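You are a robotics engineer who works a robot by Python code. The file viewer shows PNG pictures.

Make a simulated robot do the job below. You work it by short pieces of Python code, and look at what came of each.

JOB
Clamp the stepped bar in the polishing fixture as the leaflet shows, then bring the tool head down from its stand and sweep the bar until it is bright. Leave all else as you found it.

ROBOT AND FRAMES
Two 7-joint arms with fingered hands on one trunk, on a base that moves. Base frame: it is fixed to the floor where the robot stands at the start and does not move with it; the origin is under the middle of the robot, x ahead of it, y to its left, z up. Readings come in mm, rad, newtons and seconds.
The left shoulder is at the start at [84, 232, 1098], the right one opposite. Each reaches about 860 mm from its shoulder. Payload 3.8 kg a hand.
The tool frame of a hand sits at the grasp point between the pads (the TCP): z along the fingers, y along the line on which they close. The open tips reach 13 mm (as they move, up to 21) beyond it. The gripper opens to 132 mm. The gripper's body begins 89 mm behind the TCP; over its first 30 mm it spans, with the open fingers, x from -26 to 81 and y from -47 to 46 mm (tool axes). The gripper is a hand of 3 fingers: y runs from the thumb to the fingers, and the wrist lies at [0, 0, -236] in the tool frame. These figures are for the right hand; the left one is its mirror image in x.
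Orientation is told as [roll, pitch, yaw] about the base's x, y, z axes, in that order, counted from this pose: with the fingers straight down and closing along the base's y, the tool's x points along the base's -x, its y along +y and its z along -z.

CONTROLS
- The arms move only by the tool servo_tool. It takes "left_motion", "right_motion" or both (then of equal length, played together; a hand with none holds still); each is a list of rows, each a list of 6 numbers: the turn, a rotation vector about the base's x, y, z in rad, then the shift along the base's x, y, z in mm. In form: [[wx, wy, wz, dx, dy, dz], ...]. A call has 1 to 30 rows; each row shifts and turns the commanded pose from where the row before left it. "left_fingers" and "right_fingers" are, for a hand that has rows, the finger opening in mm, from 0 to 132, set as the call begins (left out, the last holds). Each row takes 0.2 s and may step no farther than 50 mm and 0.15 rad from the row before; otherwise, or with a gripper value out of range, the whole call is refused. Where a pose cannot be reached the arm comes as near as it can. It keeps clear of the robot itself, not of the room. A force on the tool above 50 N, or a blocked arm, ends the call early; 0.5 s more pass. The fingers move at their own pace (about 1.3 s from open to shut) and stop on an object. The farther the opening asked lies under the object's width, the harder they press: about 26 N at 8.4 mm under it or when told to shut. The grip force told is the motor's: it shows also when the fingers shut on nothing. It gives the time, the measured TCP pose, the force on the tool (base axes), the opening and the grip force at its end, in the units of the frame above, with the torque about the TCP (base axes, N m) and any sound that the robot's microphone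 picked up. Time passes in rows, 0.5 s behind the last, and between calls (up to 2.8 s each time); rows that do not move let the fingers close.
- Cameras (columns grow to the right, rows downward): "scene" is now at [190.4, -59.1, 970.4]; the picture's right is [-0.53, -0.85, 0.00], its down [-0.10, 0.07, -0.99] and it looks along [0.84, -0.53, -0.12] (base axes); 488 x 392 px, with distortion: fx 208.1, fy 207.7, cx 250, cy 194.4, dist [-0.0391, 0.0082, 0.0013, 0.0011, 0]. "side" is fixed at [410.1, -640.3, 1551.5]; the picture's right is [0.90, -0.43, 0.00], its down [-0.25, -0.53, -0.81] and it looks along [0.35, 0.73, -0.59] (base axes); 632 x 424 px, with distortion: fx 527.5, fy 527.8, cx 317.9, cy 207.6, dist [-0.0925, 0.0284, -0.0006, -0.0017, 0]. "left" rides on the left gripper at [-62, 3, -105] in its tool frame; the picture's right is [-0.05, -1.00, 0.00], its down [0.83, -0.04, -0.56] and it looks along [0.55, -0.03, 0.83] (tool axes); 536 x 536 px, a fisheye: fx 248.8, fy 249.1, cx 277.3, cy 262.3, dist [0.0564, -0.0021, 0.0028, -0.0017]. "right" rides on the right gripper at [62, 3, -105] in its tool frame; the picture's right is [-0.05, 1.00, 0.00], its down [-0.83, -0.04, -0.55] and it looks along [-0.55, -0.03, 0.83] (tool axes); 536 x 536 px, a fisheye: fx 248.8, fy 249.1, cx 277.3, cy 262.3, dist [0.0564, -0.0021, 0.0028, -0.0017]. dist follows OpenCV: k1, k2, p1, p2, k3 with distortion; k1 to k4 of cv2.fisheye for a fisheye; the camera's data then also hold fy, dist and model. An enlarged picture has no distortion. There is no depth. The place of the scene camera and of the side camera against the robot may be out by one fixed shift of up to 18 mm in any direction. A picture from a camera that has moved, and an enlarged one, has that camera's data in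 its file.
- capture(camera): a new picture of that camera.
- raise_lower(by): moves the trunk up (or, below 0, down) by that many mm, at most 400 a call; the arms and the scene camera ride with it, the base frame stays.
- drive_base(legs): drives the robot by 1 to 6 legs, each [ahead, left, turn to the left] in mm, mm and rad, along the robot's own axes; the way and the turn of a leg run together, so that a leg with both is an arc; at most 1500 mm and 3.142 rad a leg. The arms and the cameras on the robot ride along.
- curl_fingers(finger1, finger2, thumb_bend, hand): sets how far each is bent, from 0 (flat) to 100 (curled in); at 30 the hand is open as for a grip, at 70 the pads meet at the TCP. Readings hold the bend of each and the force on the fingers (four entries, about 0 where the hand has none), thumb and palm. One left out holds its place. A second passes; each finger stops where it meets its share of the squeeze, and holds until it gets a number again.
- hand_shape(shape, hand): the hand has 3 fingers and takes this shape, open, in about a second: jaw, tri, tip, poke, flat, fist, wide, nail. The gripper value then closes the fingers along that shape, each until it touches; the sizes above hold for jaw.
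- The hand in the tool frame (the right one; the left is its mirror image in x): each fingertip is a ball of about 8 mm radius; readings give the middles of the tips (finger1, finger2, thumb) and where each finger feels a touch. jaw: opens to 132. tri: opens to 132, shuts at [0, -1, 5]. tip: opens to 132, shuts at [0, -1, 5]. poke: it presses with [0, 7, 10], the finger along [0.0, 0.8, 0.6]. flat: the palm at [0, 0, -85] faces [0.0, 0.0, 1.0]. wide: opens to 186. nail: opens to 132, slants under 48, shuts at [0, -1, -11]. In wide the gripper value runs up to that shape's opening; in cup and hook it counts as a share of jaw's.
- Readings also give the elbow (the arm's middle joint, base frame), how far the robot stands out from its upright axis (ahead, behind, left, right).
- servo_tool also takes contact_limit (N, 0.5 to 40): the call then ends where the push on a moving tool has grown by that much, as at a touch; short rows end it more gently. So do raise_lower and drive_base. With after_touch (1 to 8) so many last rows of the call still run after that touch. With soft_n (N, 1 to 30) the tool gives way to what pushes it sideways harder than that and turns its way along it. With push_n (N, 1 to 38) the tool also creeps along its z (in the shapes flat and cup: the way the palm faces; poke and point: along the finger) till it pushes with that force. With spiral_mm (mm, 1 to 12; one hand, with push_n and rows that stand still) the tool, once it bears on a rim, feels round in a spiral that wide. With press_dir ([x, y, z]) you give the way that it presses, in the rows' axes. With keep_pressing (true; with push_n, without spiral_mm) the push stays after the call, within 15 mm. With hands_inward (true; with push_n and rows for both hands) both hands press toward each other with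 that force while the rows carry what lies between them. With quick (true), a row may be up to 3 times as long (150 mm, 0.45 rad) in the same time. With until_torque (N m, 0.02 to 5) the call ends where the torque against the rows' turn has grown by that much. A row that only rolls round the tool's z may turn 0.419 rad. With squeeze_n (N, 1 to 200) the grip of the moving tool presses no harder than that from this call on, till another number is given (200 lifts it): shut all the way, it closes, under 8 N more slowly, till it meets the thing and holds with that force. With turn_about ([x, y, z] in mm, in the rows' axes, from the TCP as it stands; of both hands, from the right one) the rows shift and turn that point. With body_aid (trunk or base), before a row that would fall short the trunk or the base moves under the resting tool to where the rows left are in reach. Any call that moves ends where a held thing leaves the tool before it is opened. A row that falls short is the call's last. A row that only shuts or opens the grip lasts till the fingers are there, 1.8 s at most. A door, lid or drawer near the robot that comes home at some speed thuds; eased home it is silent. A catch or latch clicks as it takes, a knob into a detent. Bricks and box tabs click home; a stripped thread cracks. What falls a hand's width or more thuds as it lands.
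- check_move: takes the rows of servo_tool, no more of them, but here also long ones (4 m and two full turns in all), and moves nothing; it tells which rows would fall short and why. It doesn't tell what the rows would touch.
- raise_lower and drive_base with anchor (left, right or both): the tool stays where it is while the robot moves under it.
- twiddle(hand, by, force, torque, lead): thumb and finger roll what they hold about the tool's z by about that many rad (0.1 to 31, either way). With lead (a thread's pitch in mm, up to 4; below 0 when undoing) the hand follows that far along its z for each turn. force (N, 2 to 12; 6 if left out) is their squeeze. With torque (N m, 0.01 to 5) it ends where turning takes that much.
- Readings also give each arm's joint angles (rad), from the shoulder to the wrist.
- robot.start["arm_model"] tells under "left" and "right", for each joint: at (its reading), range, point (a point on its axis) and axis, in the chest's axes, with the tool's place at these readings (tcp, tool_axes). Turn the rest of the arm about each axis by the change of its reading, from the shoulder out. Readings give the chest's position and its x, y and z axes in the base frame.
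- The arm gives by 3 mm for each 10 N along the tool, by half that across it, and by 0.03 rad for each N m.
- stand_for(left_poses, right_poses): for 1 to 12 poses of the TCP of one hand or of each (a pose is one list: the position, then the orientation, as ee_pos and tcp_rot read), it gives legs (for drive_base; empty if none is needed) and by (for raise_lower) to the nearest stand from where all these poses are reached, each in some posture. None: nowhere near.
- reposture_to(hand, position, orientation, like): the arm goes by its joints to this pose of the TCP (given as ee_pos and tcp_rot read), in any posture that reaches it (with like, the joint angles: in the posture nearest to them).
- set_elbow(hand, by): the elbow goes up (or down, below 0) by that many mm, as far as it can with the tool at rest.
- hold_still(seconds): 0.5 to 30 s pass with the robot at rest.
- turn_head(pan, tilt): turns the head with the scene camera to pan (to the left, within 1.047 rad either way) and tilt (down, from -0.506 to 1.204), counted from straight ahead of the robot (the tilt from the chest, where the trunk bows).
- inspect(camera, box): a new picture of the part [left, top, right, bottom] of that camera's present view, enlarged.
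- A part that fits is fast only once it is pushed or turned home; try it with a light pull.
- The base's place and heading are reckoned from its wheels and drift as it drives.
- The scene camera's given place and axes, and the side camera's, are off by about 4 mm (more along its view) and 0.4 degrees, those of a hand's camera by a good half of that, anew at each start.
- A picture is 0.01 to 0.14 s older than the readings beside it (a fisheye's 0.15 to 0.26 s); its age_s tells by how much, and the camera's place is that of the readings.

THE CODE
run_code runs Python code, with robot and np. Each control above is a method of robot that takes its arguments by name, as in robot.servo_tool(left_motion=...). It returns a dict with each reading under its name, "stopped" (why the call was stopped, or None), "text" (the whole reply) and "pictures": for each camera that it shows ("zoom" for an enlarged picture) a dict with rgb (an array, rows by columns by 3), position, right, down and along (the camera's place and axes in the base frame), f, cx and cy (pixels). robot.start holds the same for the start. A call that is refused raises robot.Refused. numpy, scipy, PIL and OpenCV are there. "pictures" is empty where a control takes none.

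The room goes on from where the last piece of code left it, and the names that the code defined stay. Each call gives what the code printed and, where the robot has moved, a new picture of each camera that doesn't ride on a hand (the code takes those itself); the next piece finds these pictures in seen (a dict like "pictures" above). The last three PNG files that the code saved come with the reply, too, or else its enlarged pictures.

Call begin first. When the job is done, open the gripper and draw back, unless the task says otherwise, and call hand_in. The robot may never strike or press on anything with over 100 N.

Request:
begin()

```text
The code runs in /workdir/runs/start0.
time: 0.0
left_ee_pos: [436.2, 43.0, 1167.9]
left_tcp_rot: [0.0, 0.0, 0.0]
left_ft_force: [0.3, 0.0, 0.4]
left_wrist_torque: [0.01, 0.03, 0.01]
left_finger_gap: 132.1
left_grasp_force: 0.2
left_shape: jaw
left_bend: [30.0, 30.0, 30.0]
left_finger forces: [0.0, 0.1, 0.0, 0.0, 0.1, 0.0]
left_fingertips: [[-11.3, 73.8, 5.7], [12.4, 73.2, 5.1], [-0.6, -74.6, 3.7]]
left_joint angles: [2.477, 0.824, -1.107, 1.445, -1.072, 2.011, -0.22]
left_elbow: [353.3, 293.4, 1266.1]
right_ee_pos: [402.1, -272.4, 1205.0]
right_tcp_rot: [0.001, 0.001, -0.001]
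right_ft_force: [0.0, 0.2, -0.5]
right_wrist_torque: [0.02, -0.01, 0.02]
right_finger_gap: 131.8
right_grasp_force: 0.2
right_shape: jaw
right_bend: [30.0, 30.0, 30.0]
right_finger forces: [0.0, 0.0, 0.0, 0.1, 0.0, 0.0]
right_fingertips: [[11.4, 73.8, 5.3], [-11.8, 73.6, 4.6], [-0.6, -74.6, 3.9]]
right_joint angles: [2.936, 1.445, -1.747, 1.63, 2.264, -2.011, -0.719]
right_elbow: [213.1, -454.8, 1295.8]
trunk travel left (down, up): [-382.0, 100.0]
robot x, y, heading: [2.2, -0.4, -0.003]
stands out: [524.0, 280.0, 366.0, 528.0]
chest position: [39.2, 1.1, 1081.0]
chest axes: [[0.8985, 0.0, -0.439], [0.0, 1.0, 0.0], [0.439, 0.0, 0.8985]]
head pan, tilt: [-0.559, 0.124]
at 0 s; pictures: scene, side
```

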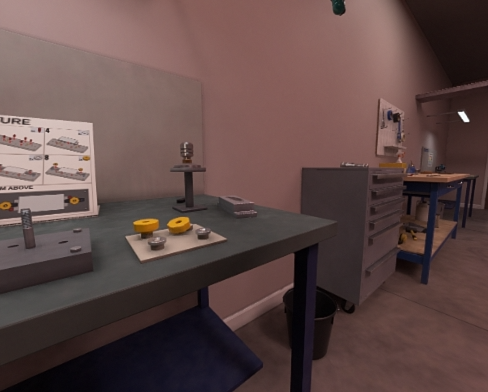

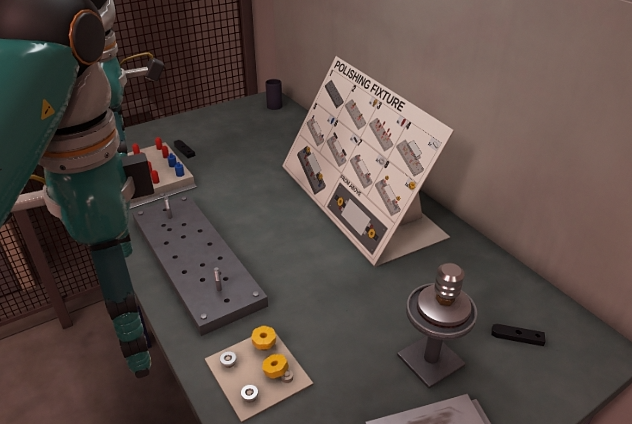

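```python
from PIL import Image
import cv2, json
print(robot.start.keys())
print(robot.start['arm_model'])
def save(p,name):
    Image.fromarray(np.asarray(p['rgb']).astype(np.uint8)).save(name)
r=robot.inspect(camera='side',box=[270,45,470,275]); print(r['text']); save(r['pictures']['zoom'],'a.png')
r=robot.turn_head(pan=0.0,tilt=0.25); print(r['text'])
```

```text
dict_keys(['stopped', 'text', 'time', 'left_ee_pos', 'left_tcp_rot', 'left_ft_force', 'left_wrist_torque', 'left_finger_gap', 'left_grasp_force', 'left_shape', 'left_bend', 'left_finger forces', 'left_fingertips', 'left_joint angles', 'left_elbow', 'right_ee_pos', 'right_tcp_rot', 'right_ft_force', 'right_wrist_torque', 'right_finger_gap', 'right_grasp_force', 'right_shape', 'right_bend', 'right_finger forces', 'right_fingertips', 'right_joint angles', 'right_elbow', 'trunk travel left (down, up)', 'robot x, y, heading', 'stands out', 'chest position', 'chest axes', 'head pan, tilt', 'pictures', 'arm_model'])
{'left': {'at': [2.47645, 0.82467, -1.10602, 1.44566, -1.07111, 2.00992, -0.21921], 'range': [[-1.15192, 2.96706], [-0.40143, 2.56563], [-2.56563, 2.56563], [0.03491, 2.51327], [-2.86234, 2.86234], [-2.00713, 2.00713], [-3.00197, 3.00197]], 'point': [[20.0, 173.9, 0.0], [32.6, 232.1, 34.8], [84.3, 258.9, 112.1], [202.5, 294.1, 303.3], [217.6, 221.6, 370.0], [215.8, 42.9, 465.0], [239.9, 42.9, 415.5]], 'axis': [[0.0, -0.9553, -0.2955], [-0.7869, -0.1824, 0.5896], [-0.5341, -0.2772, -0.7987], [0.8419, -0.2599, -0.4729], [0.0092, 0.8832, -0.469], [0.877, 0.2183, 0.4282], [-0.4388, 0.0003, 0.8986]], 'slides': [False, False, False, False, False, False, False], 'tcp': [319.5, 42.8, 252.6], 'tool_axes': [[-0.8986, -0.0007, -0.4388], [-0.0005, 1.0, -0.0006], [0.4388, -0.0003, -0.8986]]}, 'right': {'at': [2.93564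, 1.44531, -1.7469, 1.62961, 2.26439, -2.00992, -0.7189], 'range': [[-1.15192, 2.96706], [-0.40143, 2.56563], [-2.56563, 2.56563], [0.03491, 2.51327], [-2.86234, 2.86234], [-2.00713, 2.00713], [-3.00197, 3.00197]], 'point': [[20.0, -173.9, 0.0], [24.2, -231.0, 38.6], [32.3, -303.6, 101.9], [61.9, -454.2, 270.0], [98.3, -410.5, 351.9], [168.9, -272.9, 482.4], [193.1, -272.8, 433.0]], 'axis': [[0.0, -0.9553, 0.2955], [0.9789, -0.0604, -0.1954], [0.0844, -0.7508, 0.6552], [-0.9311, 0.1747, 0.3202], [0.3493, 0.68, 0.6446], [0.6761, -0.6593, 0.3292], [0.4387, 0.0012, -0.8986]], 'slides': [False, False, False, False, False, False, False], 'tcp': [272.6, -272.6, 270.0], 'tool_axes': [[-0.8986, 0.0009, -0.4387], [0.0003, 1.0, 0.0015], [0.4387, 0.0012, -0.8986]]}}
1.81 times; it has an f, cx and cy of its own
time: 1.4
left_ee_pos: [436.2, 43.0, 1167.9]
left_tcp_rot: [0.0, 0.0, 0.0]
left_ft_force: [0.2, -0.3, 0.1]
left_wrist_torque: [0.01, -0.02, -0.02]
left_finger_gap: 132.1
left_grasp_force: 0.0
left_shape: jaw
left_bend: [30.0, 30.0, 30.0]
left_finger forces: [0.0, 0.1, 0.0, 0.0, 0.1, 0.1]
left_fingertips: [[-11.3, 73.8, 5.7], [12.4, 73.2, 5.1], [-0.6, -74.6, 3.7]]
left_joint angles: [2.477, 0.824, -1.107, 1.445, -1.072, 2.011, -0.22]
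left_elbow: [353.3, 293.4, 1266.1]
right_ee_pos: [402.1, -272.4, 1205.0]
right_tcp_rot: [0.001, 0.001, -0.001]
right_ft_force: [-0.7, 0.3, -1.0]
right_wrist_torque: [0.0, -0.03, -0.05]
right_finger_gap: 131.8
right_grasp_force: 0.1
right_shape: jaw
right_bend: [30.0, 30.0, 30.0]
right_finger forces: [0.0, 0.0, 0.0, 0.0, 0.0, 0.0]
right_fingertips: [[11.4, 73.8, 5.3], [-11.8, 73.6, 4.6], [-0.6, -74.6, 3.9]]
right_joint angles: [2.936, 1.445, -1.747, 1.63, 2.264, -2.011, -0.719]
right_elbow: [213.1, -454.8, 1295.8]
trunk travel left (down, up): [-382.0, 100.0]
robot x, y, heading: [2.2, -0.4, -0.003]
stands out: [524.0, 280.0, 366.0, 528.0]
chest position: [39.2, 1.1, 1081.0]
chest axes: [[0.8985, 0.0, -0.439], [0.0, 1.0, 0.0], [0.439, 0.0, 0.8985]]
head pan, tilt: [0.0, 0.251]
at 1 s; pictures: scene, side, a.png
```

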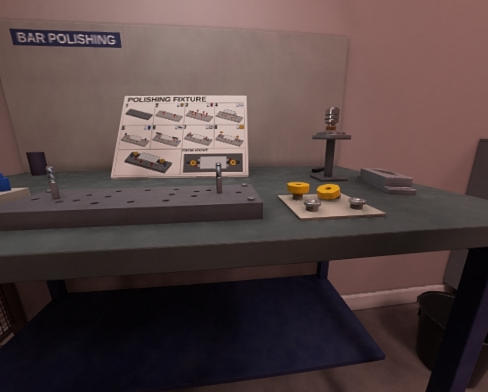

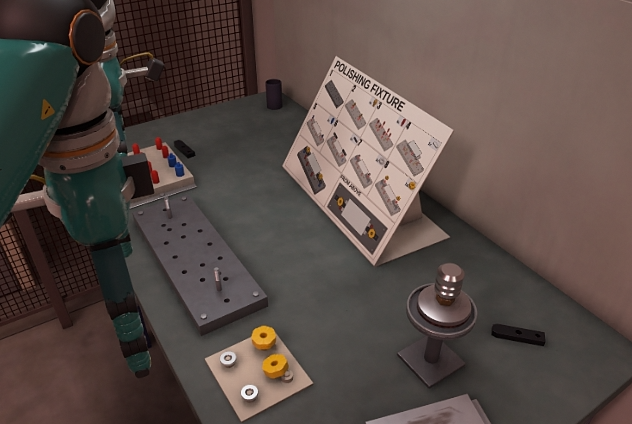

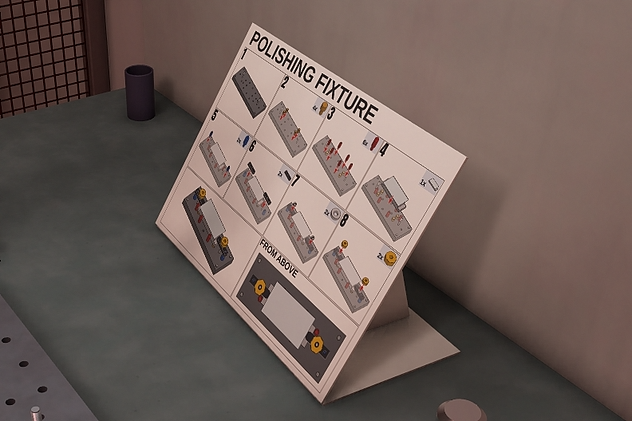

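```python
def zoom(cam,box,name=None):
    r=robot.inspect(camera=cam,box=box); p=r['pictures']['zoom']
    if name: save(p,name)
    return p
p=zoom('scene',[110,92,255,182],'a.png'); print(p['rgb'].shape,{k:v for k,v in p.items() if k!='rgb'})
zoom('scene',[120,100,188,150],'b.png')
zoom('scene',[182,100,250,150],'c.png')
```

```text
(392, 488, 3) {'position': array([207.9,   0. , 956.1]), 'right': array([-4.e-04, -1.e+00,  0.e+00]), 'down': array([-2.481e-01,  1.000e-04, -9.687e-01]), 'along': array([ 9.687e-01, -4.000e-04, -2.481e-01]), 'f': 681.3, 'cx': 471.7, 'cy': 389.0, 'age_s': 0.025}
at 1 s; pictures: a.png, b.png, c.png
```

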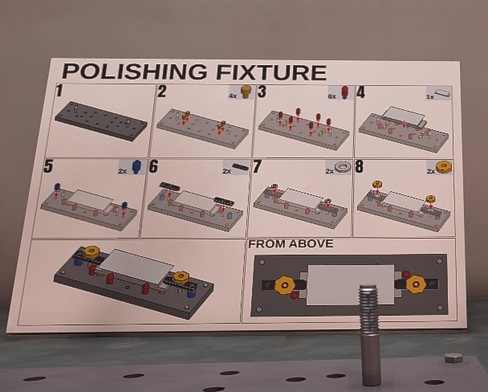

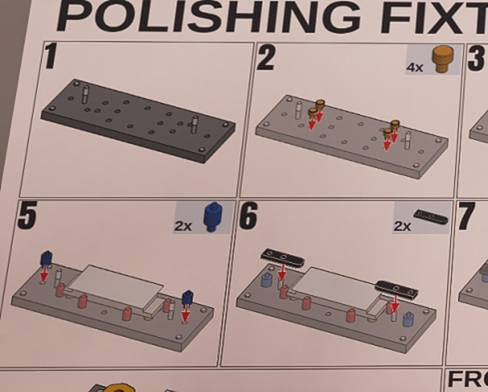

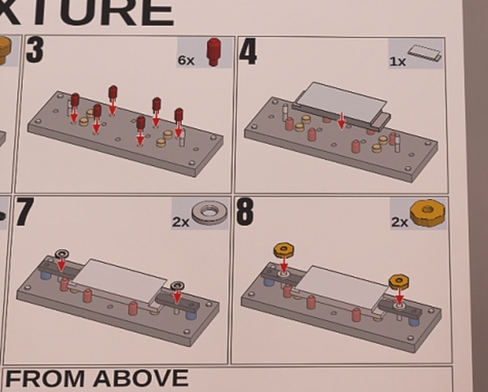

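```python
zoom('scene',[152,106,188,130],'a.png')
zoom('scene',[182,106,218,130],'b.png')
zoom('scene',[180,148,250,178],'c.png')
```

```text
at 1 s; pictures: a.png, b.png, c.png
```

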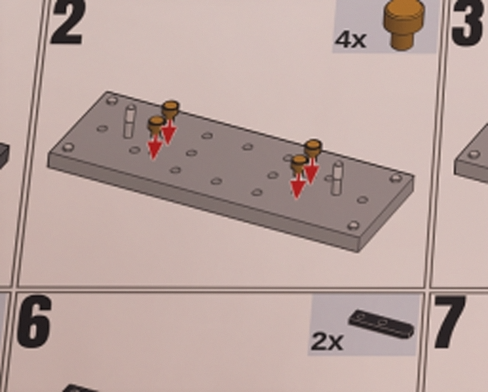

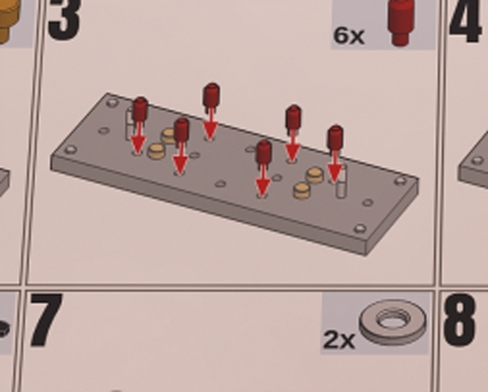

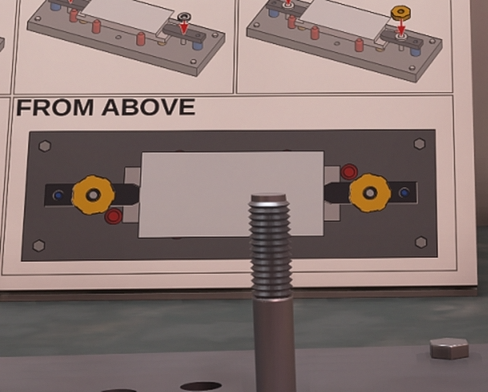

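```python
def cap(cam,name=None):
    r=robot.capture(camera=cam); p=r['pictures'][cam]
    if name: save(p,name)
    return p
pl=cap('left','a.png'); pr=cap('right','b.png')
print({k:v for k,v in pl.items() if k!='rgb'})
zoom('side',[100,125,280,345],'c.png')
```

```text
{'position': array([ 500.1,   46.5, 1272.9]), 'right': array([ 0.0521, -0.9986,  0.002 ]), 'down': array([-0.8313, -0.0423,  0.5542]), 'along': array([-0.5534, -0.0305, -0.8323]), 'f': 248.8, 'cx': 277.3, 'cy': 262.3, 'fy': 249.1, 'dist': array([ 0.0564, -0.0021,  0.0028, -0.0017]), 'model': 'fisheye', 'age_s': 0.203}
at 1 s; pictures: a.png, b.png, c.png
```

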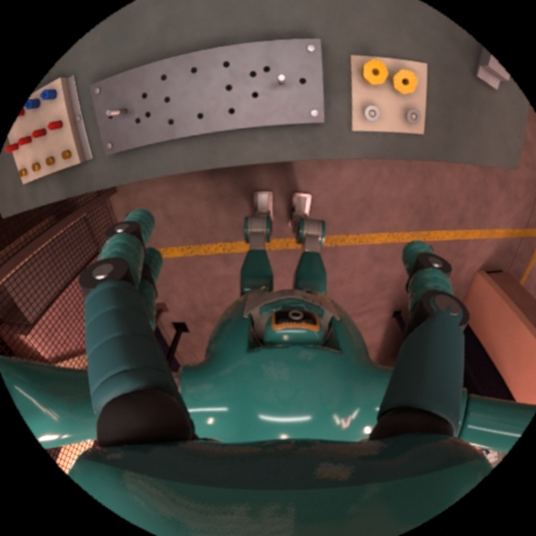

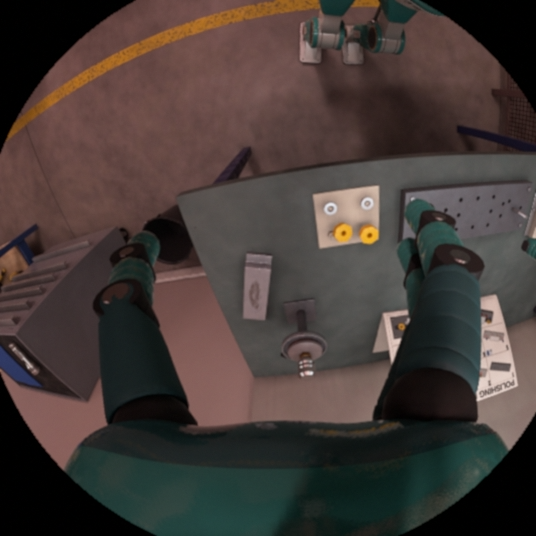

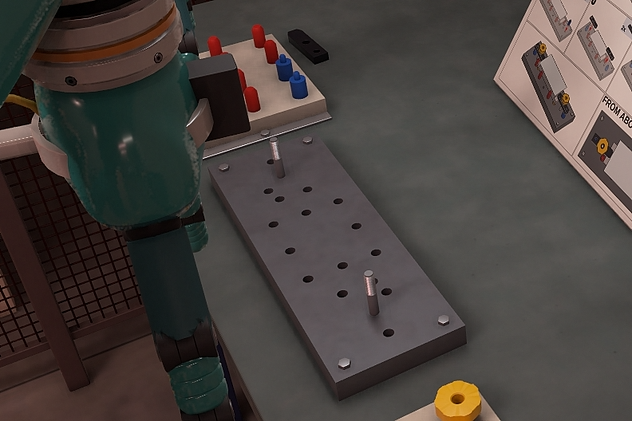

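```python
from scipy.spatial.transform import Rotation as Rot
np.set_printoptions(precision=2,suppress=True,linewidth=150)
def KD(p):
    K=np.array([[p['f'],0,p['cx']],[0,p.get('fy',p['f']),p['cy']],[0,0,1.]])
    return K,(np.array(p['dist'],float) if 'dist' in p else None),p.get('model')
def CR(p):
    M=np.array([p['right'],p['down'],p['along']],float).T
    u,s,vt=np.linalg.svd(M); return u@vt
def ray(p,uv):
    K,D,m=KD(p); a=np.array(uv,float).reshape(-1,1,2)
    if m=='fisheye': n=cv2.fisheye.undistortPoints(a,K,D.reshape(4,1))
    else: n=cv2.undistortPoints(a,K,D)
    n=n.reshape(-1,2); d=np.c_[n,np.ones(len(n))]@CR(p).T
    d/=np.linalg.norm(d,axis=1,keepdims=True)
    return d[0] if np.ndim(uv)==1 else d
def proj(p,X):
    K,D,m=KD(p); Xa=np.array(X,float).reshape(-1,3); c=(Xa-p['position'])@CR(p)
    if m=='fisheye':
        r=np.hypot(c[:,0],c[:,1]); th=np.arctan2(r,c[:,2]); td=th*(1+D[0]*th**2+D[1]*th**4+D[2]*th**6+D[3]*th**8)
        s=td/np.maximum(r,1e-9); uv=np.c_[K[0,0]*c[:,0]*s+K[0,2],K[1,1]*c[:,1]*s+K[1,2]]
    else:
        uv=cv2.projectPoints(c,np.zeros(3),np.zeros(3),K,D)[0].reshape(-1,2)
    return uv[0] if np.ndim(X)==1 else uv
def onz(p,uv,z):
    d=ray(p,uv); o=np.array(p['position'],float)
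    if d.ndim==1: return o+d*(z-o[2])/d[2]
    return o+d*((z-o[2])/d[:,2])[:,None]
def tri(obs):
    A=np.zeros((3,3));b=np.zeros(3);L=[]
    for p,uv in obs:
        d=ray(p,uv);M=np.eye(3)-np.outer(d,d);A+=M;b+=M@p['position'];L.append((M,p['position']))
    X=np.linalg.solve(A,b)
    return X,np.array([np.linalg.norm(M@(X-o)) for M,o in L])
ps=seen['side']
print({k:v for k,v in ps.items() if k!='rgb'})
for n,a,b,c in [('bolt near R',(314,113),(410,203),(205.5,317.5)),('bolt far R',(311,48),None,(256,294)),('washer1',(372,113),(367,203),(228,358)),('washer2',(413,116),(331,208),(249,392)),('knob1',(375,71),(370,235),(263,335)),('knob2',(405,80),(343,232),(275,363))]:
    o=[(pl,a),(ps,c)]
    if b and n!='bolt near R': o.append((pr,b))
    print(n,*tri(o))
    if len(o)==3: print('   hands only',*tri([o[0],o[2]]))
zl=zoom('left',[80,10,340,180],'a.png')
zl2=zoom('left',[0,60,130,200],'b.png')
zr=zoom('right',[220,220,360,390],'c.png')
```

```text
{'position': array([ 410.1, -640.3, 1551.5]), 'right': array([ 0.9 , -0.43,  0.  ]), 'down': array([-0.25, -0.53, -0.81]), 'along': array([ 0.35,  0.73, -0.59]), 'f': 527.5, 'cx': 317.9, 'cy': 207.6, 'fy': 527.8, 'dist': array([-0.09,  0.03, -0.  , -0.  ,  0.  ]), 'model': 'radial', 'age_s': 0.044}
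bolt near R [501.83  -7.87 879.03] [2.61 2.61]
bolt far R [597.2    4.29 883.99] [2.24 2.24]
washer1 [ 511.62 -100.69  868.31] [5.32 3.96 4.28]
   hands only [ 514.18 -102.16  860.57] [3.41 3.41]
washer2 [ 520.9  -172.83  867.42] [5.11 3.26 3.53]
   hands only [ 523.35 -174.75  861.43] [3.39 3.39]
knob1 [575.08 -91.39 882.87] [5.35 3.41 4.57]
   hands only [578.37 -92.62 875.8 ] [3.86 3.86]
knob2 [ 573.38 -145.43  873.32] [6.01 3.65 6.2 ]
   hands only [ 576.67 -147.88  864.7 ] [4.88 4.88]
at 1 s; pictures: a.png, b.png, c.png
```

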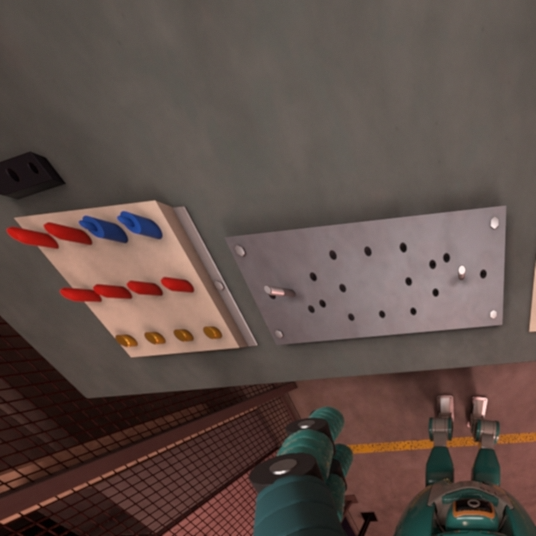

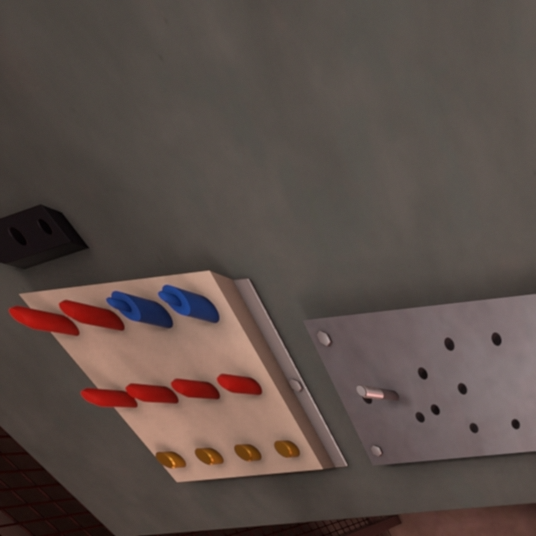

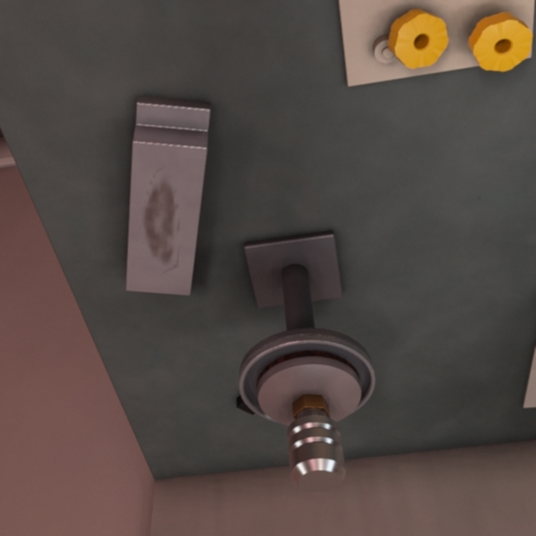

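```python
R0=np.diag([-1.,1,-1])
def RM(rpy): return Rot.from_euler('xyz',rpy).as_matrix()@R0
def RPY(R): return Rot.from_matrix(R@R0).as_euler('xyz')
S={}
def upd(r):
    S.update({k:v for k,v in r.items() if k not in('pictures',)}); return r
upd(robot.start); upd(robot.hold_still(seconds=0.5))
def pos(h): return np.array(S[h+'_ee_pos'],float)
def rot(h): return RM(S[h+'_tcp_rot'])
def st(h):
    print(h,'t',S['time'],'p',pos(h),'rpy',S[h+'_tcp_rot'],'F',S[h+'_ft_force'],'T',S[h+'_wrist_torque'],'gap',S[h+'_finger_gap'],'gf',S[h+'_grasp_force'],'stop',S['stopped'])
def extra(r):
    keys=tuple(k+':' for k in r.keys())
    return [l for l in r['text'].split('\n') if not l.startswith(keys)]
def rows_to(h,p=None,R=None,step=40,astep=0.12,p0=None,Rs=None):
    p0=pos(h) if p0 is None else np.array(p0,float); Rs=rot(h) if Rs is None else Rs
    p=p0 if p is None else np.array(p,float)
    R=Rs if R is None else (RM(R) if np.ndim(R)==1 else R)
    w=Rot.from_matrix(R@Rs.T).as_rotvec(); d=p-p0
    n=max(1,int(np.ceil(max(np.linalg.norm(d)/step,np.linalg.norm(w)/astep))))
    return [list(map(float,np.r_[w/n,d/n]))]*n
def servo(h,rows,fingers=None,quiet=False,**kw):
    a={h+'_motion':[list(map(float,x)) for x in rows]}
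    if fingers is not None: a[h+'_fingers']=float(fingers)
    r=upd(robot.servo_tool(**a,**kw))
    e=extra(r)
    if e: print('  >>',e)
    if not quiet: st(h)
    return r
def go(h,p=None,R=None,step=40,astep=0.12,fingers=None,quiet=False,**kw):
    rows=rows_to(h,p,R,step,astep)
    while rows:
        r=servo(h,rows[:30],fingers,quiet=True,**kw); rows=rows[30:]
        if r['stopped']: break
    if not quiet or r['stopped']: st(h)
    return r
def chk(h,p=None,R=None):
    rows=rows_to(h,p,R,50,0.15)
    if len(rows)>30: rows=rows_to(h,p,R,150,0.45)
    r=robot.check_move(**{h+'_motion':rows}); print(r['text']); return r
chk('left',[540,180,1060],[0,0,0])
chk('left',[540,180,900],[0,0,0])
chk('left',[540,180,900],[0,0,-np.pi/2])
chk('left',[540,180,900],[0,0,np.pi/2])
chk('left',[540,480,900],[0,0,0])
chk('left',[670,540,870],[0,0,0])
chk('right',[650,-360,870],[0,0,0])
chk('right',[550,160,900],[0,0,0])
```

```text
every row is in reach
left fingertips at the last pose, as now bent (base frame): [[553.0, 254.0, 1055.0], [529.0, 254.0, 1055.0], [541.0, 105.0, 1056.0]]
every row is in reach
left fingertips at the last pose, as now bent (base frame): [[553.0, 254.0, 895.0], [529.0, 254.0, 895.0], [541.0, 105.0, 896.0]]
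every row is in reach
left fingertips at the last pose, as now bent (base frame): [[615.0, 168.0, 895.0], [615.0, 192.0, 895.0], [466.0, 180.0, 896.0]]
every row is in reach
left fingertips at the last pose, as now bent (base frame): [[467.0, 192.0, 895.0], [467.0, 168.0, 895.0], [616.0, 180.0, 896.0]]
every row is in reach
left fingertips at the last pose, as now bent (base frame): [[553.0, 554.0, 895.0], [529.0, 553.0, 895.0], [541.0, 404.0, 896.0]]
left hand would fall short: row 12, 13 (row 12: the arm is stretched; short by 7.0 mm and 0.0 rad; no clear posture reaches the last pose from here; it does with the base 100.0 mm ahead and 0.0 to the left; it does with the tool turned by [0.367, -0.367, 0.0] rad about the base axes; with body_aid the robot looks for a place from which the rows are in reach)
left fingertips at the last pose, as now bent (base frame): [[683.0, 613.0, 865.0], [659.0, 613.0, 865.0], [671.0, 464.0, 866.0]]
every row is in reach
right fingertips at the last pose, as now bent (base frame): [[638.0, -286.0, 864.0], [662.0, -286.0, 865.0], [650.0, -435.0, 866.0]]
right hand would fall short: row 7, 10 (row 7: the arm would meet the other arm; short by 35.0 mm and 0.0 rad; another posture of the arm reaches the last pose; with body_aid the robot looks for a place from which the rows are in reach)
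right fingertips at the last pose, as now bent (base frame): [[538.0, 234.0, 895.0], [562.0, 234.0, 895.0], [550.0, 85.0, 896.0]]
at 2 s; pictures: scene, side
```

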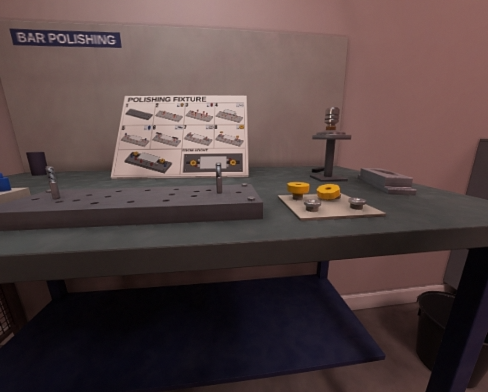

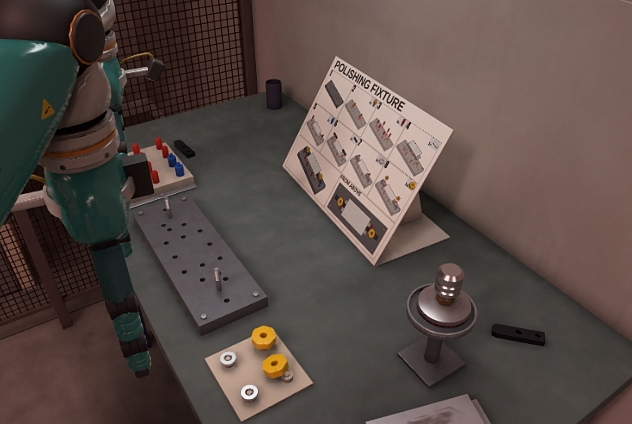

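```python
V={}
def view(h,key,name=None):
    p=cap(h,name); p=dict(p); p['tcp']=pos(h).copy(); p['R']=rot(h).copy(); p['hand']=h; V[key]=p; return p
go('left',[530,170,1030],[0,0,0])
upd(robot.hold_still(seconds=0.5)); st('left')
view('left','p1','a.png')
print(S['left_joint angles'],S['chest position'])
def ortho(p,z,xr,yr,s=3,name=None,grid=None):
    xs=np.arange(xr[1],xr[0],-1/s); ys=np.arange(yr[1],yr[0],-1/s)
    X,Y=np.meshgrid(xs,ys,indexing='ij'); P=np.c_[X.ravel(),Y.ravel(),np.full(X.size,z)]
    uv=proj(p,P).reshape(*X.shape,2).astype(np.float32)
    im=cv2.remap(np.asarray(p['rgb']).astype(np.uint8),uv[...,0],uv[...,1],cv2.INTER_CUBIC)
    if grid:
        for x in np.arange(np.ceil(xr[0]/grid)*grid,xr[1],grid):
            v=int(round((xr[1]-x)*s)); cv2.line(im,(0,v),(12,v),(0,255,255),1); cv2.putText(im,str(int(x)),(14,v+4),0,0.4,(0,255,255),1)
        for y in np.arange(np.ceil(yr[0]/grid)*grid,yr[1],grid):
            u=int(round((yr[1]-y)*s)); cv2.line(im,(u,0),(u,12),(0,255,255),1); cv2.putText(im,str(int(y)),(u-12,24),0,0.4,(0,255,255),1)
    if name: Image.fromarray(im).save(name)
    return im
ortho(V['p1'],875,[420,660],[-50,400],2.5,'b.png',20);
```

```text
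left t 3.6 p [ 532.1  171.6 1031.5] rpy [0.0, 0.0, 0.0] F [0.3, -0.9, -0.2] T [0.01, 0.0, -0.01] gap 132.1 gf 0.1 stop None
left t 4.1 p [ 532.1  171.5 1031.6] rpy [0.0, 0.0, 0.0] F [0.0, -0.3, 0.4] T [-0.01, 0.05, -0.01] gap 132.1 gf 0.0 stop None
[2.274, 1.127, -1.395, 1.557, -1.215, 1.724, -0.614] [38.8, -1.0, 1082.4]
at 4 s; pictures: scene, side, a.png, b.png
```

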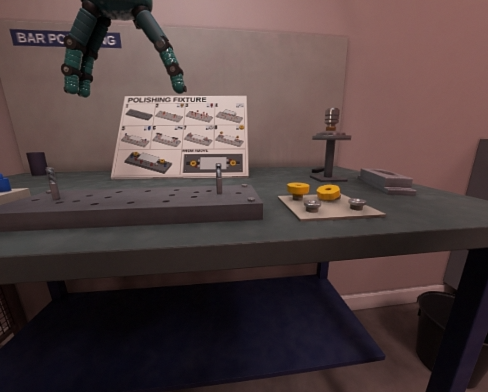

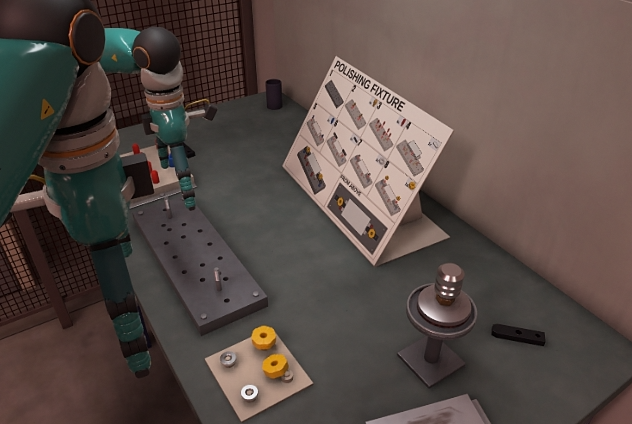

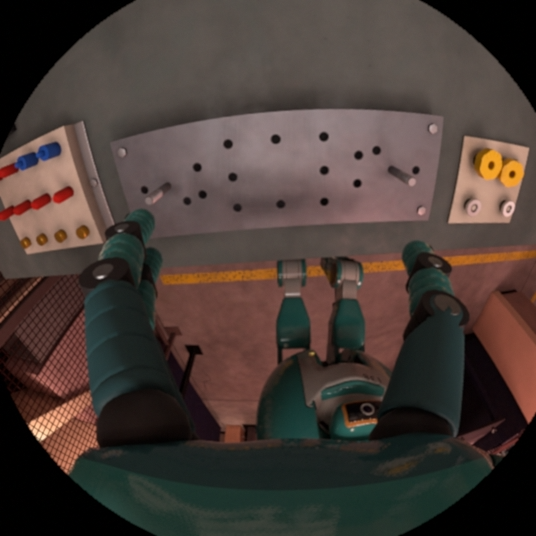

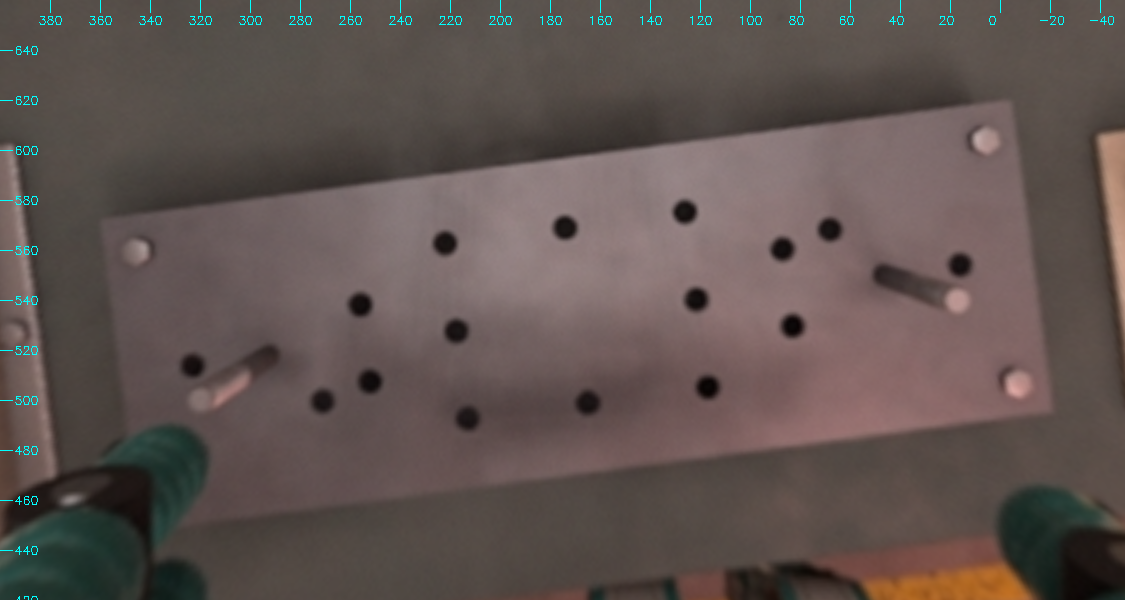

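```python
H0={'g1':(538,256),'g2':(508,252),'g3':(560,87),'g4':(530,83),'r1':(500,271),'r2':(563,222),'r3':(493,213),'r4':(575,126),'r5':(505,117),'r6':(568,68),'b1':(514,323),'b2':(554,16),'d1':(569,174),'d2':(499,165),'d3':(528,218),'d4':(540,122)}
def zview(h,key,X,half,name=None):
    p=cap(h); uv=proj(p,X); W=p['rgb'].shape[1];Hh=p['rgb'].shape[0]
    u=np.clip(uv[0],half,W-half); v=np.clip(uv[1],half,Hh-half)
    z=dict(zoom(h,[int(u-half),int(v-half),int(u+half),int(v+half)],name))
    if h in('left','right'): z['tcp']=pos(h).copy(); z['R']=rot(h).copy(); z['hand']=h
    if key: V[key]=z
    return z
z=zview('left','c0',[534,170,875],100,'a.png')
print({k:v for k,v in z.items() if k!='rgb'})
print({k:v for k,v in V['p1'].items() if k!='rgb'})
go('left',[530,170,1000],[0,0,0]); go('left',[530,170,1000],[0,0,0]);
z=zview('left','c1',[534,170,875],110,'b.png')
go('left',[530,170,1000],[0,0,-0.8]); upd(robot.hold_still(seconds=0.5));st('left')
z=zview('left','c2',[534,170,875],110,'c.png')
print(S['left_joint angles'],S['chest position'])
```

```text
{'position': array([ 595.2,  173.5, 1135.4]), 'right': array([ 0.05, -1.  ,  0.  ]), 'down': array([-0.83, -0.04,  0.56]), 'along': array([-0.55, -0.03, -0.83]), 'f': 525.2, 'cx': 268.7, 'cy': 511.9, 'age_s': 0.18, 'tcp': array([ 532.1,  171.5, 1031.6]), 'R': array([[-1.,  0.,  0.],
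       [ 0.,  1.,  0.],
       [ 0.,  0., -1.]]), 'hand': 'left'}
{'position': array([ 595.2,  173.5, 1135.4]), 'right': array([ 0.05, -1.  ,  0.  ]), 'down': array([-0.83, -0.04,  0.56]), 'along': array([-0.55, -0.03, -0.83]), 'f': 248.8, 'cx': 277.3, 'cy': 262.3, 'fy': 249.1, 'dist': array([ 0.06, -0.  ,  0.  , -0.  ]), 'model': 'fisheye', 'age_s': 0.18, 'tcp': array([ 532.1,  171.5, 1031.6]), 'R': array([[-1.,  0.,  0.],
       [ 0.,  1.,  0.],
       [ 0.,  0., -1.]]), 'hand': 'left'}
left t 4.8 p [528.5 168.6 998.2] rpy [0.0, 0.0, 0.0] F [0.8, 0.2, -0.6] T [0.0, 0.01, -0.02] gap 132.1 gf 0.0 stop None
left t 5.2 p [530.5 170.  998.8] rpy [0.0, 0.0, 0.002] F [0.5, -0.3, -0.4] T [0.01, 0.04, -0.01] gap 132.1 gf 0.1 stop None
left t 7.0 p [ 529.5  170.5 1002.6] rpy [-0.001, 0.0, -0.797] F [0.1, -0.6, -0.1] T [-0.01, -0.01, -0.01] gap 132.1 gf 0.0 stop None
left t 7.5 p [ 529.5  170.6 1002.6] rpy [-0.001, 0.0, -0.797] F [0.9, 0.2, -0.4] T [0.0, -0.01, 0.01] gap 132.1 gf 0.0 stop None
[2.178, 1.133, -1.333, 1.621, -1.272, 1.702, -1.375] [38.9, -1.0, 1082.3]
at 7 s; pictures: scene, side, a.png, b.png, c.png
```

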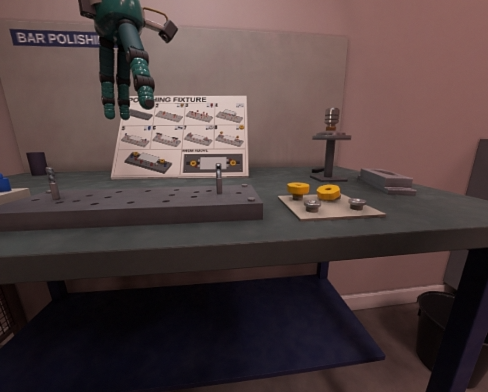

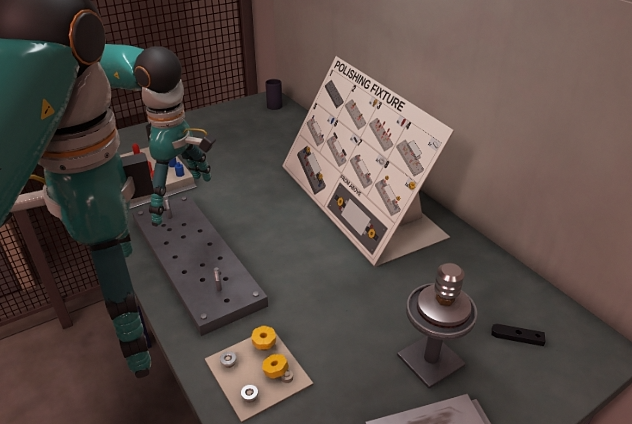

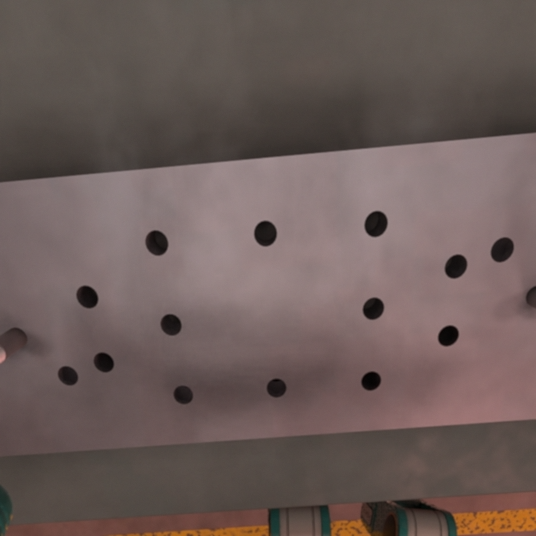

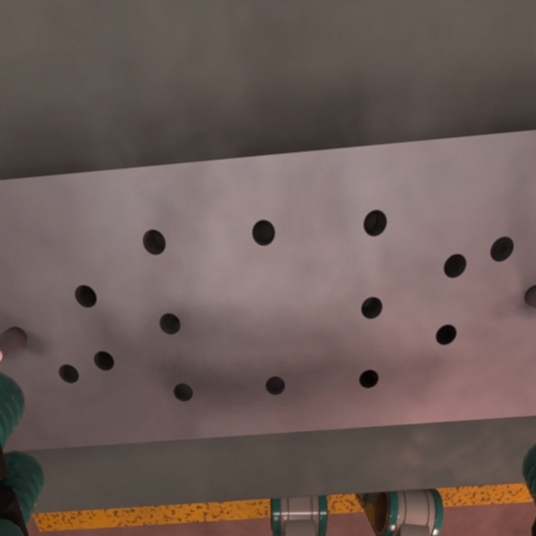

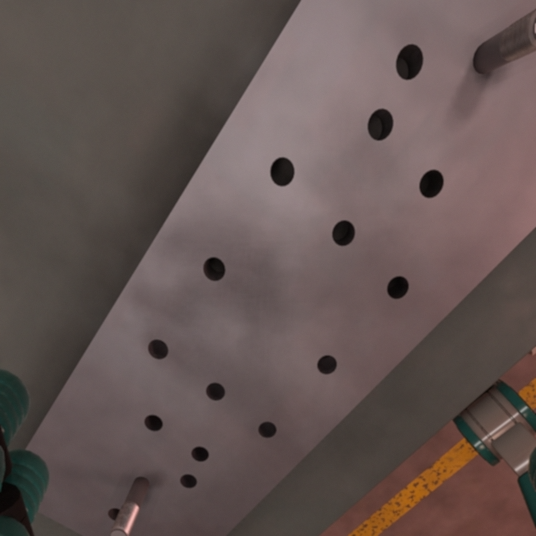

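```python
def settle(t=0.5): return upd(robot.hold_still(seconds=t))
poses=[([530,170,1000],-1.57),([530,120,985],-1.57),([530,200,1000],0.8),([540,190,1000],1.5),([530,230,970],0),([545,110,970],0),([580,170,1000],0)]
for i,(p_,y_) in enumerate(poses):
    go('left',p_,[0,0,y_],quiet=True); settle(); 
    z=zview('left','c%d'%(3+i),[534,p_[1],875],125)
    print(i,pos('left'),S['left_tcp_rot'],S['left_joint angles'],S['stopped'])
np.set_printoptions(precision=3)
for k,p in V.items():
    print(k,p['R'].T@(p['position']-p['tcp']),Rot.from_matrix(p['R'].T@CR(p)).as_rotvec())
```

```text
0 [530.1 169.8 999.2] [0.002, 0.002, -1.573] [2.171, 1.127, -1.295, 1.618, -1.286, 1.728, -2.138] None
1 [529.1 120.5 984.8] [0.002, 0.002, -1.572] [2.168, 1.011, -1.299, 1.6, -1.307, 1.698, -2.047] None
2 [ 529.5  199.1 1002.3] [-0.009, -0.004, 0.807] [2.257, 1.216, -1.468, 1.642, -1.227, 1.637, 0.154] None
3 [539.8 191.2 998.2] [0.007, 0.004, 1.494] [2.306, 1.168, -1.546, 1.574, -1.192, 1.613, 0.812] None
4 [530.1 231.2 968.7] [0.0, -0.003, 0.003] [2.143, 1.278, -1.431, 1.679, -1.285, 1.609, -0.693] None
5 [547.1 107.6 969.7] [0.0, -0.003, 0.004] [2.22, 0.956, -1.443, 1.517, -1.272, 1.6, -0.522] None
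6 [ 579.4  171.7 1002.5] [-0.001, 0.0, -0.004] [2.225, 1.033, -1.424, 1.37, -1.274, 1.689, -0.737] None
p1 [ -63.1    2.  -103.8] [-0.452  0.477 -1.573]
c0 [ -63.1    2.  -103.8] [-0.452  0.477 -1.573]
c1 [ -62.706    2.975 -107.   ] [-0.453  0.479 -1.57 ]
c2 [ -63.255    2.965 -103.003] [-0.452  0.475 -1.569]
c3 [ -63.584    3.35  -104.621] [-0.452  0.476 -1.571]
c4 [ -63.387    3.985 -104.419] [-0.45   0.475 -1.572]
c5 [ -63.105    3.585 -103.485] [-0.453  0.475 -1.568]
c6 [ -60.154    2.089 -105.329] [-0.45   0.474 -1.571]
c7 [ -62.318    1.714 -104.214] [-0.454  0.478 -1.572]
c8 [ -61.819    1.554 -104.115] [-0.455  0.477 -1.571]
c9 [ -62.196    1.045 -104.101] [-0.453  0.479 -1.572]
at 25 s; pictures: scene, side, 061_zoom.png, 065_zoom.png, 069_zoom.png
```

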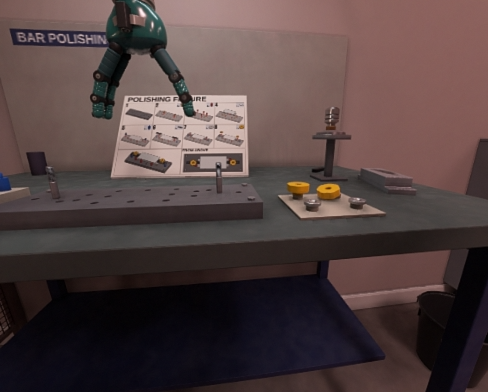

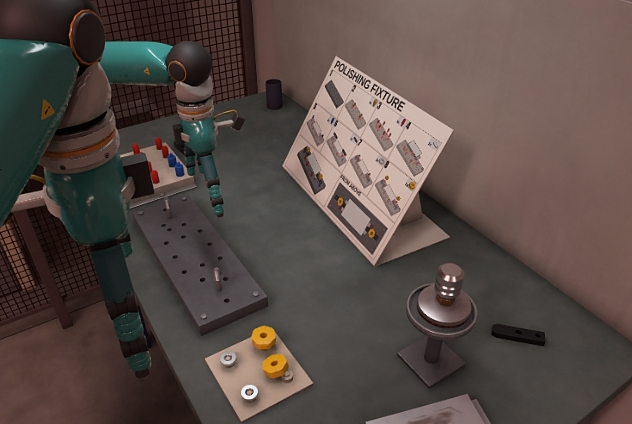

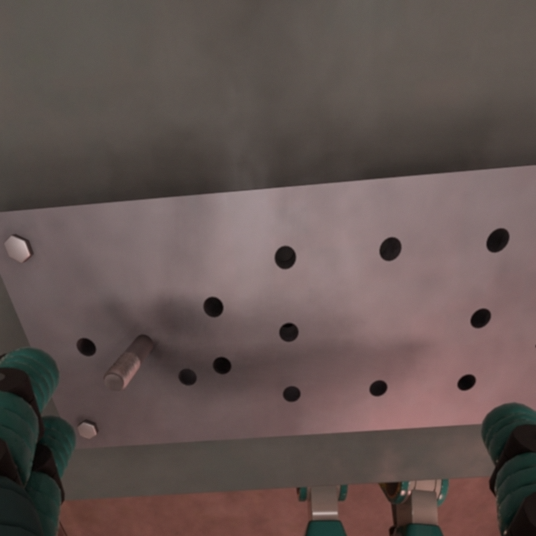

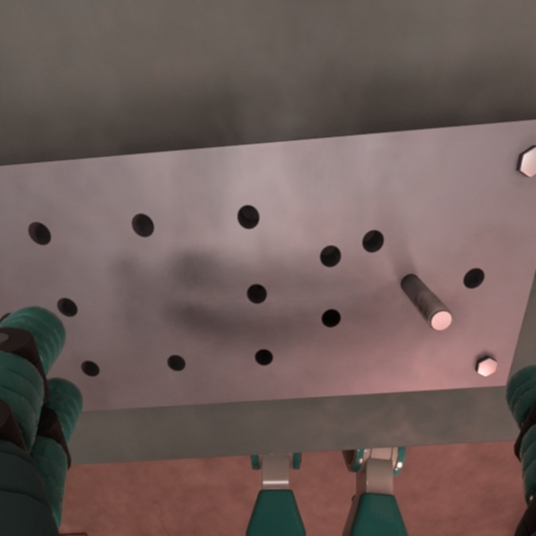

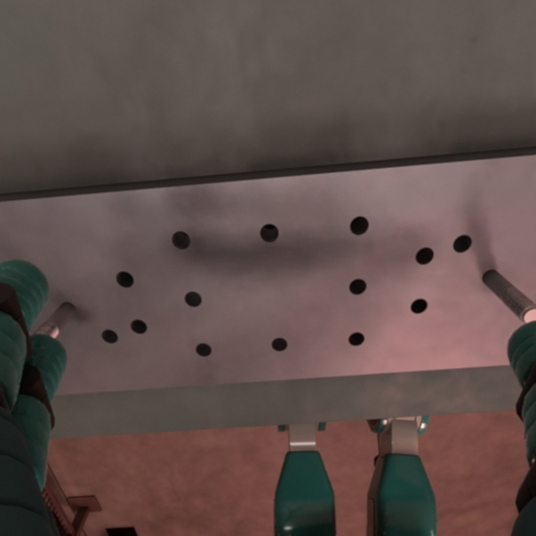

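```python
from scipy.optimize import least_squares
from scipy import ndimage as ndi
def inimg(p,uv,m=8):
    Hh,W=p['rgb'].shape[:2]; return m<uv[0]<W-m and m<uv[1]<Hh-m
def find_hole(p,X,rad=12,s=8,dbg=False):
    X=np.array(X,float)
    cs=proj(p,[X+[a,b,0] for a in(-7,7) for b in (-7,7)])
    if not all(inimg(p,c,2) for c in cs): return None
    im=ortho(p,X[2],[X[0]-rad,X[0]+rad],[X[1]-rad,X[1]+rad],s).astype(float).mean(2)
    im=cv2.GaussianBlur(im,(0,0),1.5)
    bg=np.percentile(im,70); n=im.shape[0]
    lo=np.percentile(im[n//4:3*n//4,n//4:3*n//4],15)
    if lo>0.6*bg: return None
    m=im<(lo+bg)/2+0.05*(bg-lo); lab,k=ndi.label(m)
    best=None
    for j in range(1,k+1):
        mm=ndi.binary_fill_holes(lab==j); a=mm.sum()/s/s
        if not 50<a<110: continue
        c=ndi.center_of_mass(mm); ii,jj=np.nonzero(mm); ev=np.linalg.eigvalsh(np.cov(ii,jj))
        if ev[1]/ev[0]>1.25: continue
        best=(np.array([X[0]+rad-c[0]/s,X[1]+rad-c[1]/s,X[2]]),2*np.sqrt(a/np.pi))
    return best
obs=[]
keys=['c%d'%i for i in range(10)]
for k in keys:
    for n,xy in H0.items():
        f=find_hole(V[k],[*xy,875])
        if f: obs.append((k,n,proj(V[k],f[0]),f[1]))
print(len(obs),np.mean([o[3] for o in obs]),{k:sum(o[0]==k for o in obs) for k in keys})
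names=list(H0)
def corr(p,c):
    q=dict(p); Rc=CR(p); q['position']=np.array(p['position'])+Rc@c[:3]; R2=Rc@Rot.from_rotvec(c[3:6]).as_matrix()
    q['right'],q['down'],q['along']=R2.T; return q
def fromtcp(p):
    q=dict(p); q['position']=p['tcp']+p['R']@np.array([-62.5,2.5,-104.5]); R2=p['R']@Rot.from_rotvec([-0.452,0.476,-1.571]).as_matrix(); q['right'],q['down'],q['along']=R2.T; return q
for mode in('tcp','cam'):
    B={k:(V[k] if mode=='cam' else fromtcp(V[k])) for k in keys}
    def res(x):
        Q={k:corr(B[k],x[:6]) for k in keys}; P=x[7:].reshape(-1,2)
        return np.concatenate([onz(Q[k],uv,x[6])[:2]-P[names.index(n)] for k,n,uv,_ in obs])
    x0=np.r_[np.zeros(6),875,np.array([H0[n] for n in names],float).ravel()]
    sol=least_squares(res,x0,loss='soft_l1',f_scale=0.3,x_scale=np.r_[1,1,1,.005,.005,.005,np.ones(33)])
    r=res(sol.x).reshape(-1,2); print(mode,'rms',r.std(),sol.x[:3],sol.x[3:6]*1000,sol.x[6])
    for k in keys: print('  ',k,r[[o[0]==k for o in obs]].mean(0),r[[o[0]==k for o in obs]].std(0))
print(dict(zip(names,sol.x[7:].reshape(-1,2).round(2).tolist())))
```

```text
138 9.827373036859619 {'c0': 14, 'c1': 14, 'c2': 14, 'c3': 14, 'c4': 15, 'c5': 15, 'c6': 14, 'c7': 12, 'c8': 12, 'c9': 14}
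tcp rms 0.5592120952749778 [ -2.089  22.871 -29.993] [15.556 -3.214 -7.415] 902.8527953294762
   c0 [-0.237 -0.11 ] [0.064 0.236]
   c1 [1.649 0.48 ] [0.161 0.071]
   c2 [ 0.126 -0.084] [0.179 0.357]
   c3 [-0.049  0.181] [0.119 0.299]
   c4 [-0.105  0.372] [0.154 0.314]
   c5 [-0.809 -0.715] [0.32  0.288]
   c6 [-0.257  0.29 ] [0.122 0.357]
   c7 [ 0.117 -0.082] [0.258 0.192]
   c8 [ 0.159 -0.058] [0.182 0.134]
   c9 [ 0.603 -0.376] [0.208 0.172]
cam rms 0.6730569512369643 [ -1.033 -27.381  40.203] [ 4.688 -5.202 -2.596] 818.0987063189131
   c0 [ 0.041 -0.246] [0.114 0.077]
   c1 [0.734 1.057] [0.321 0.669]
   c2 [ 0.667 -0.132] [0.117 0.095]
   c3 [-0.482  0.585] [0.124 0.089]
   c4 [0.284 0.009] [0.134 0.2  ]
   c5 [-0.004  1.586] [0.138 0.281]
   c6 [-0.139 -0.105] [0.142 0.08 ]
   c7 [-0.298 -0.091] [0.155 0.344]
   c8 [-0.117 -0.263] [0.126 0.263]
   c9 [-0.33 -1.46] [0.245 0.164]
{'g1': [537.68, 261.29], 'g2': [506.0, 257.15], 'g3': [560.41, 86.91], 'g4': [528.74, 82.79], 'r1': [497.89, 276.73], 'r2': [562.88, 226.17], 'r3': [490.58, 216.78], 'r4': [575.74, 127.22], 'r5': [503.55, 117.85], 'r6': [568.52, 67.31], 'b1': [512.36, 331.03], 'b2': [553.77, 13.56], 'd1': [569.3, 176.68], 'd2': [497.07, 167.27], 'd3': [526.73, 221.45], 'd4': [539.64, 122.52]}
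at 25 s; pictures: none, as the robot has not moved
```

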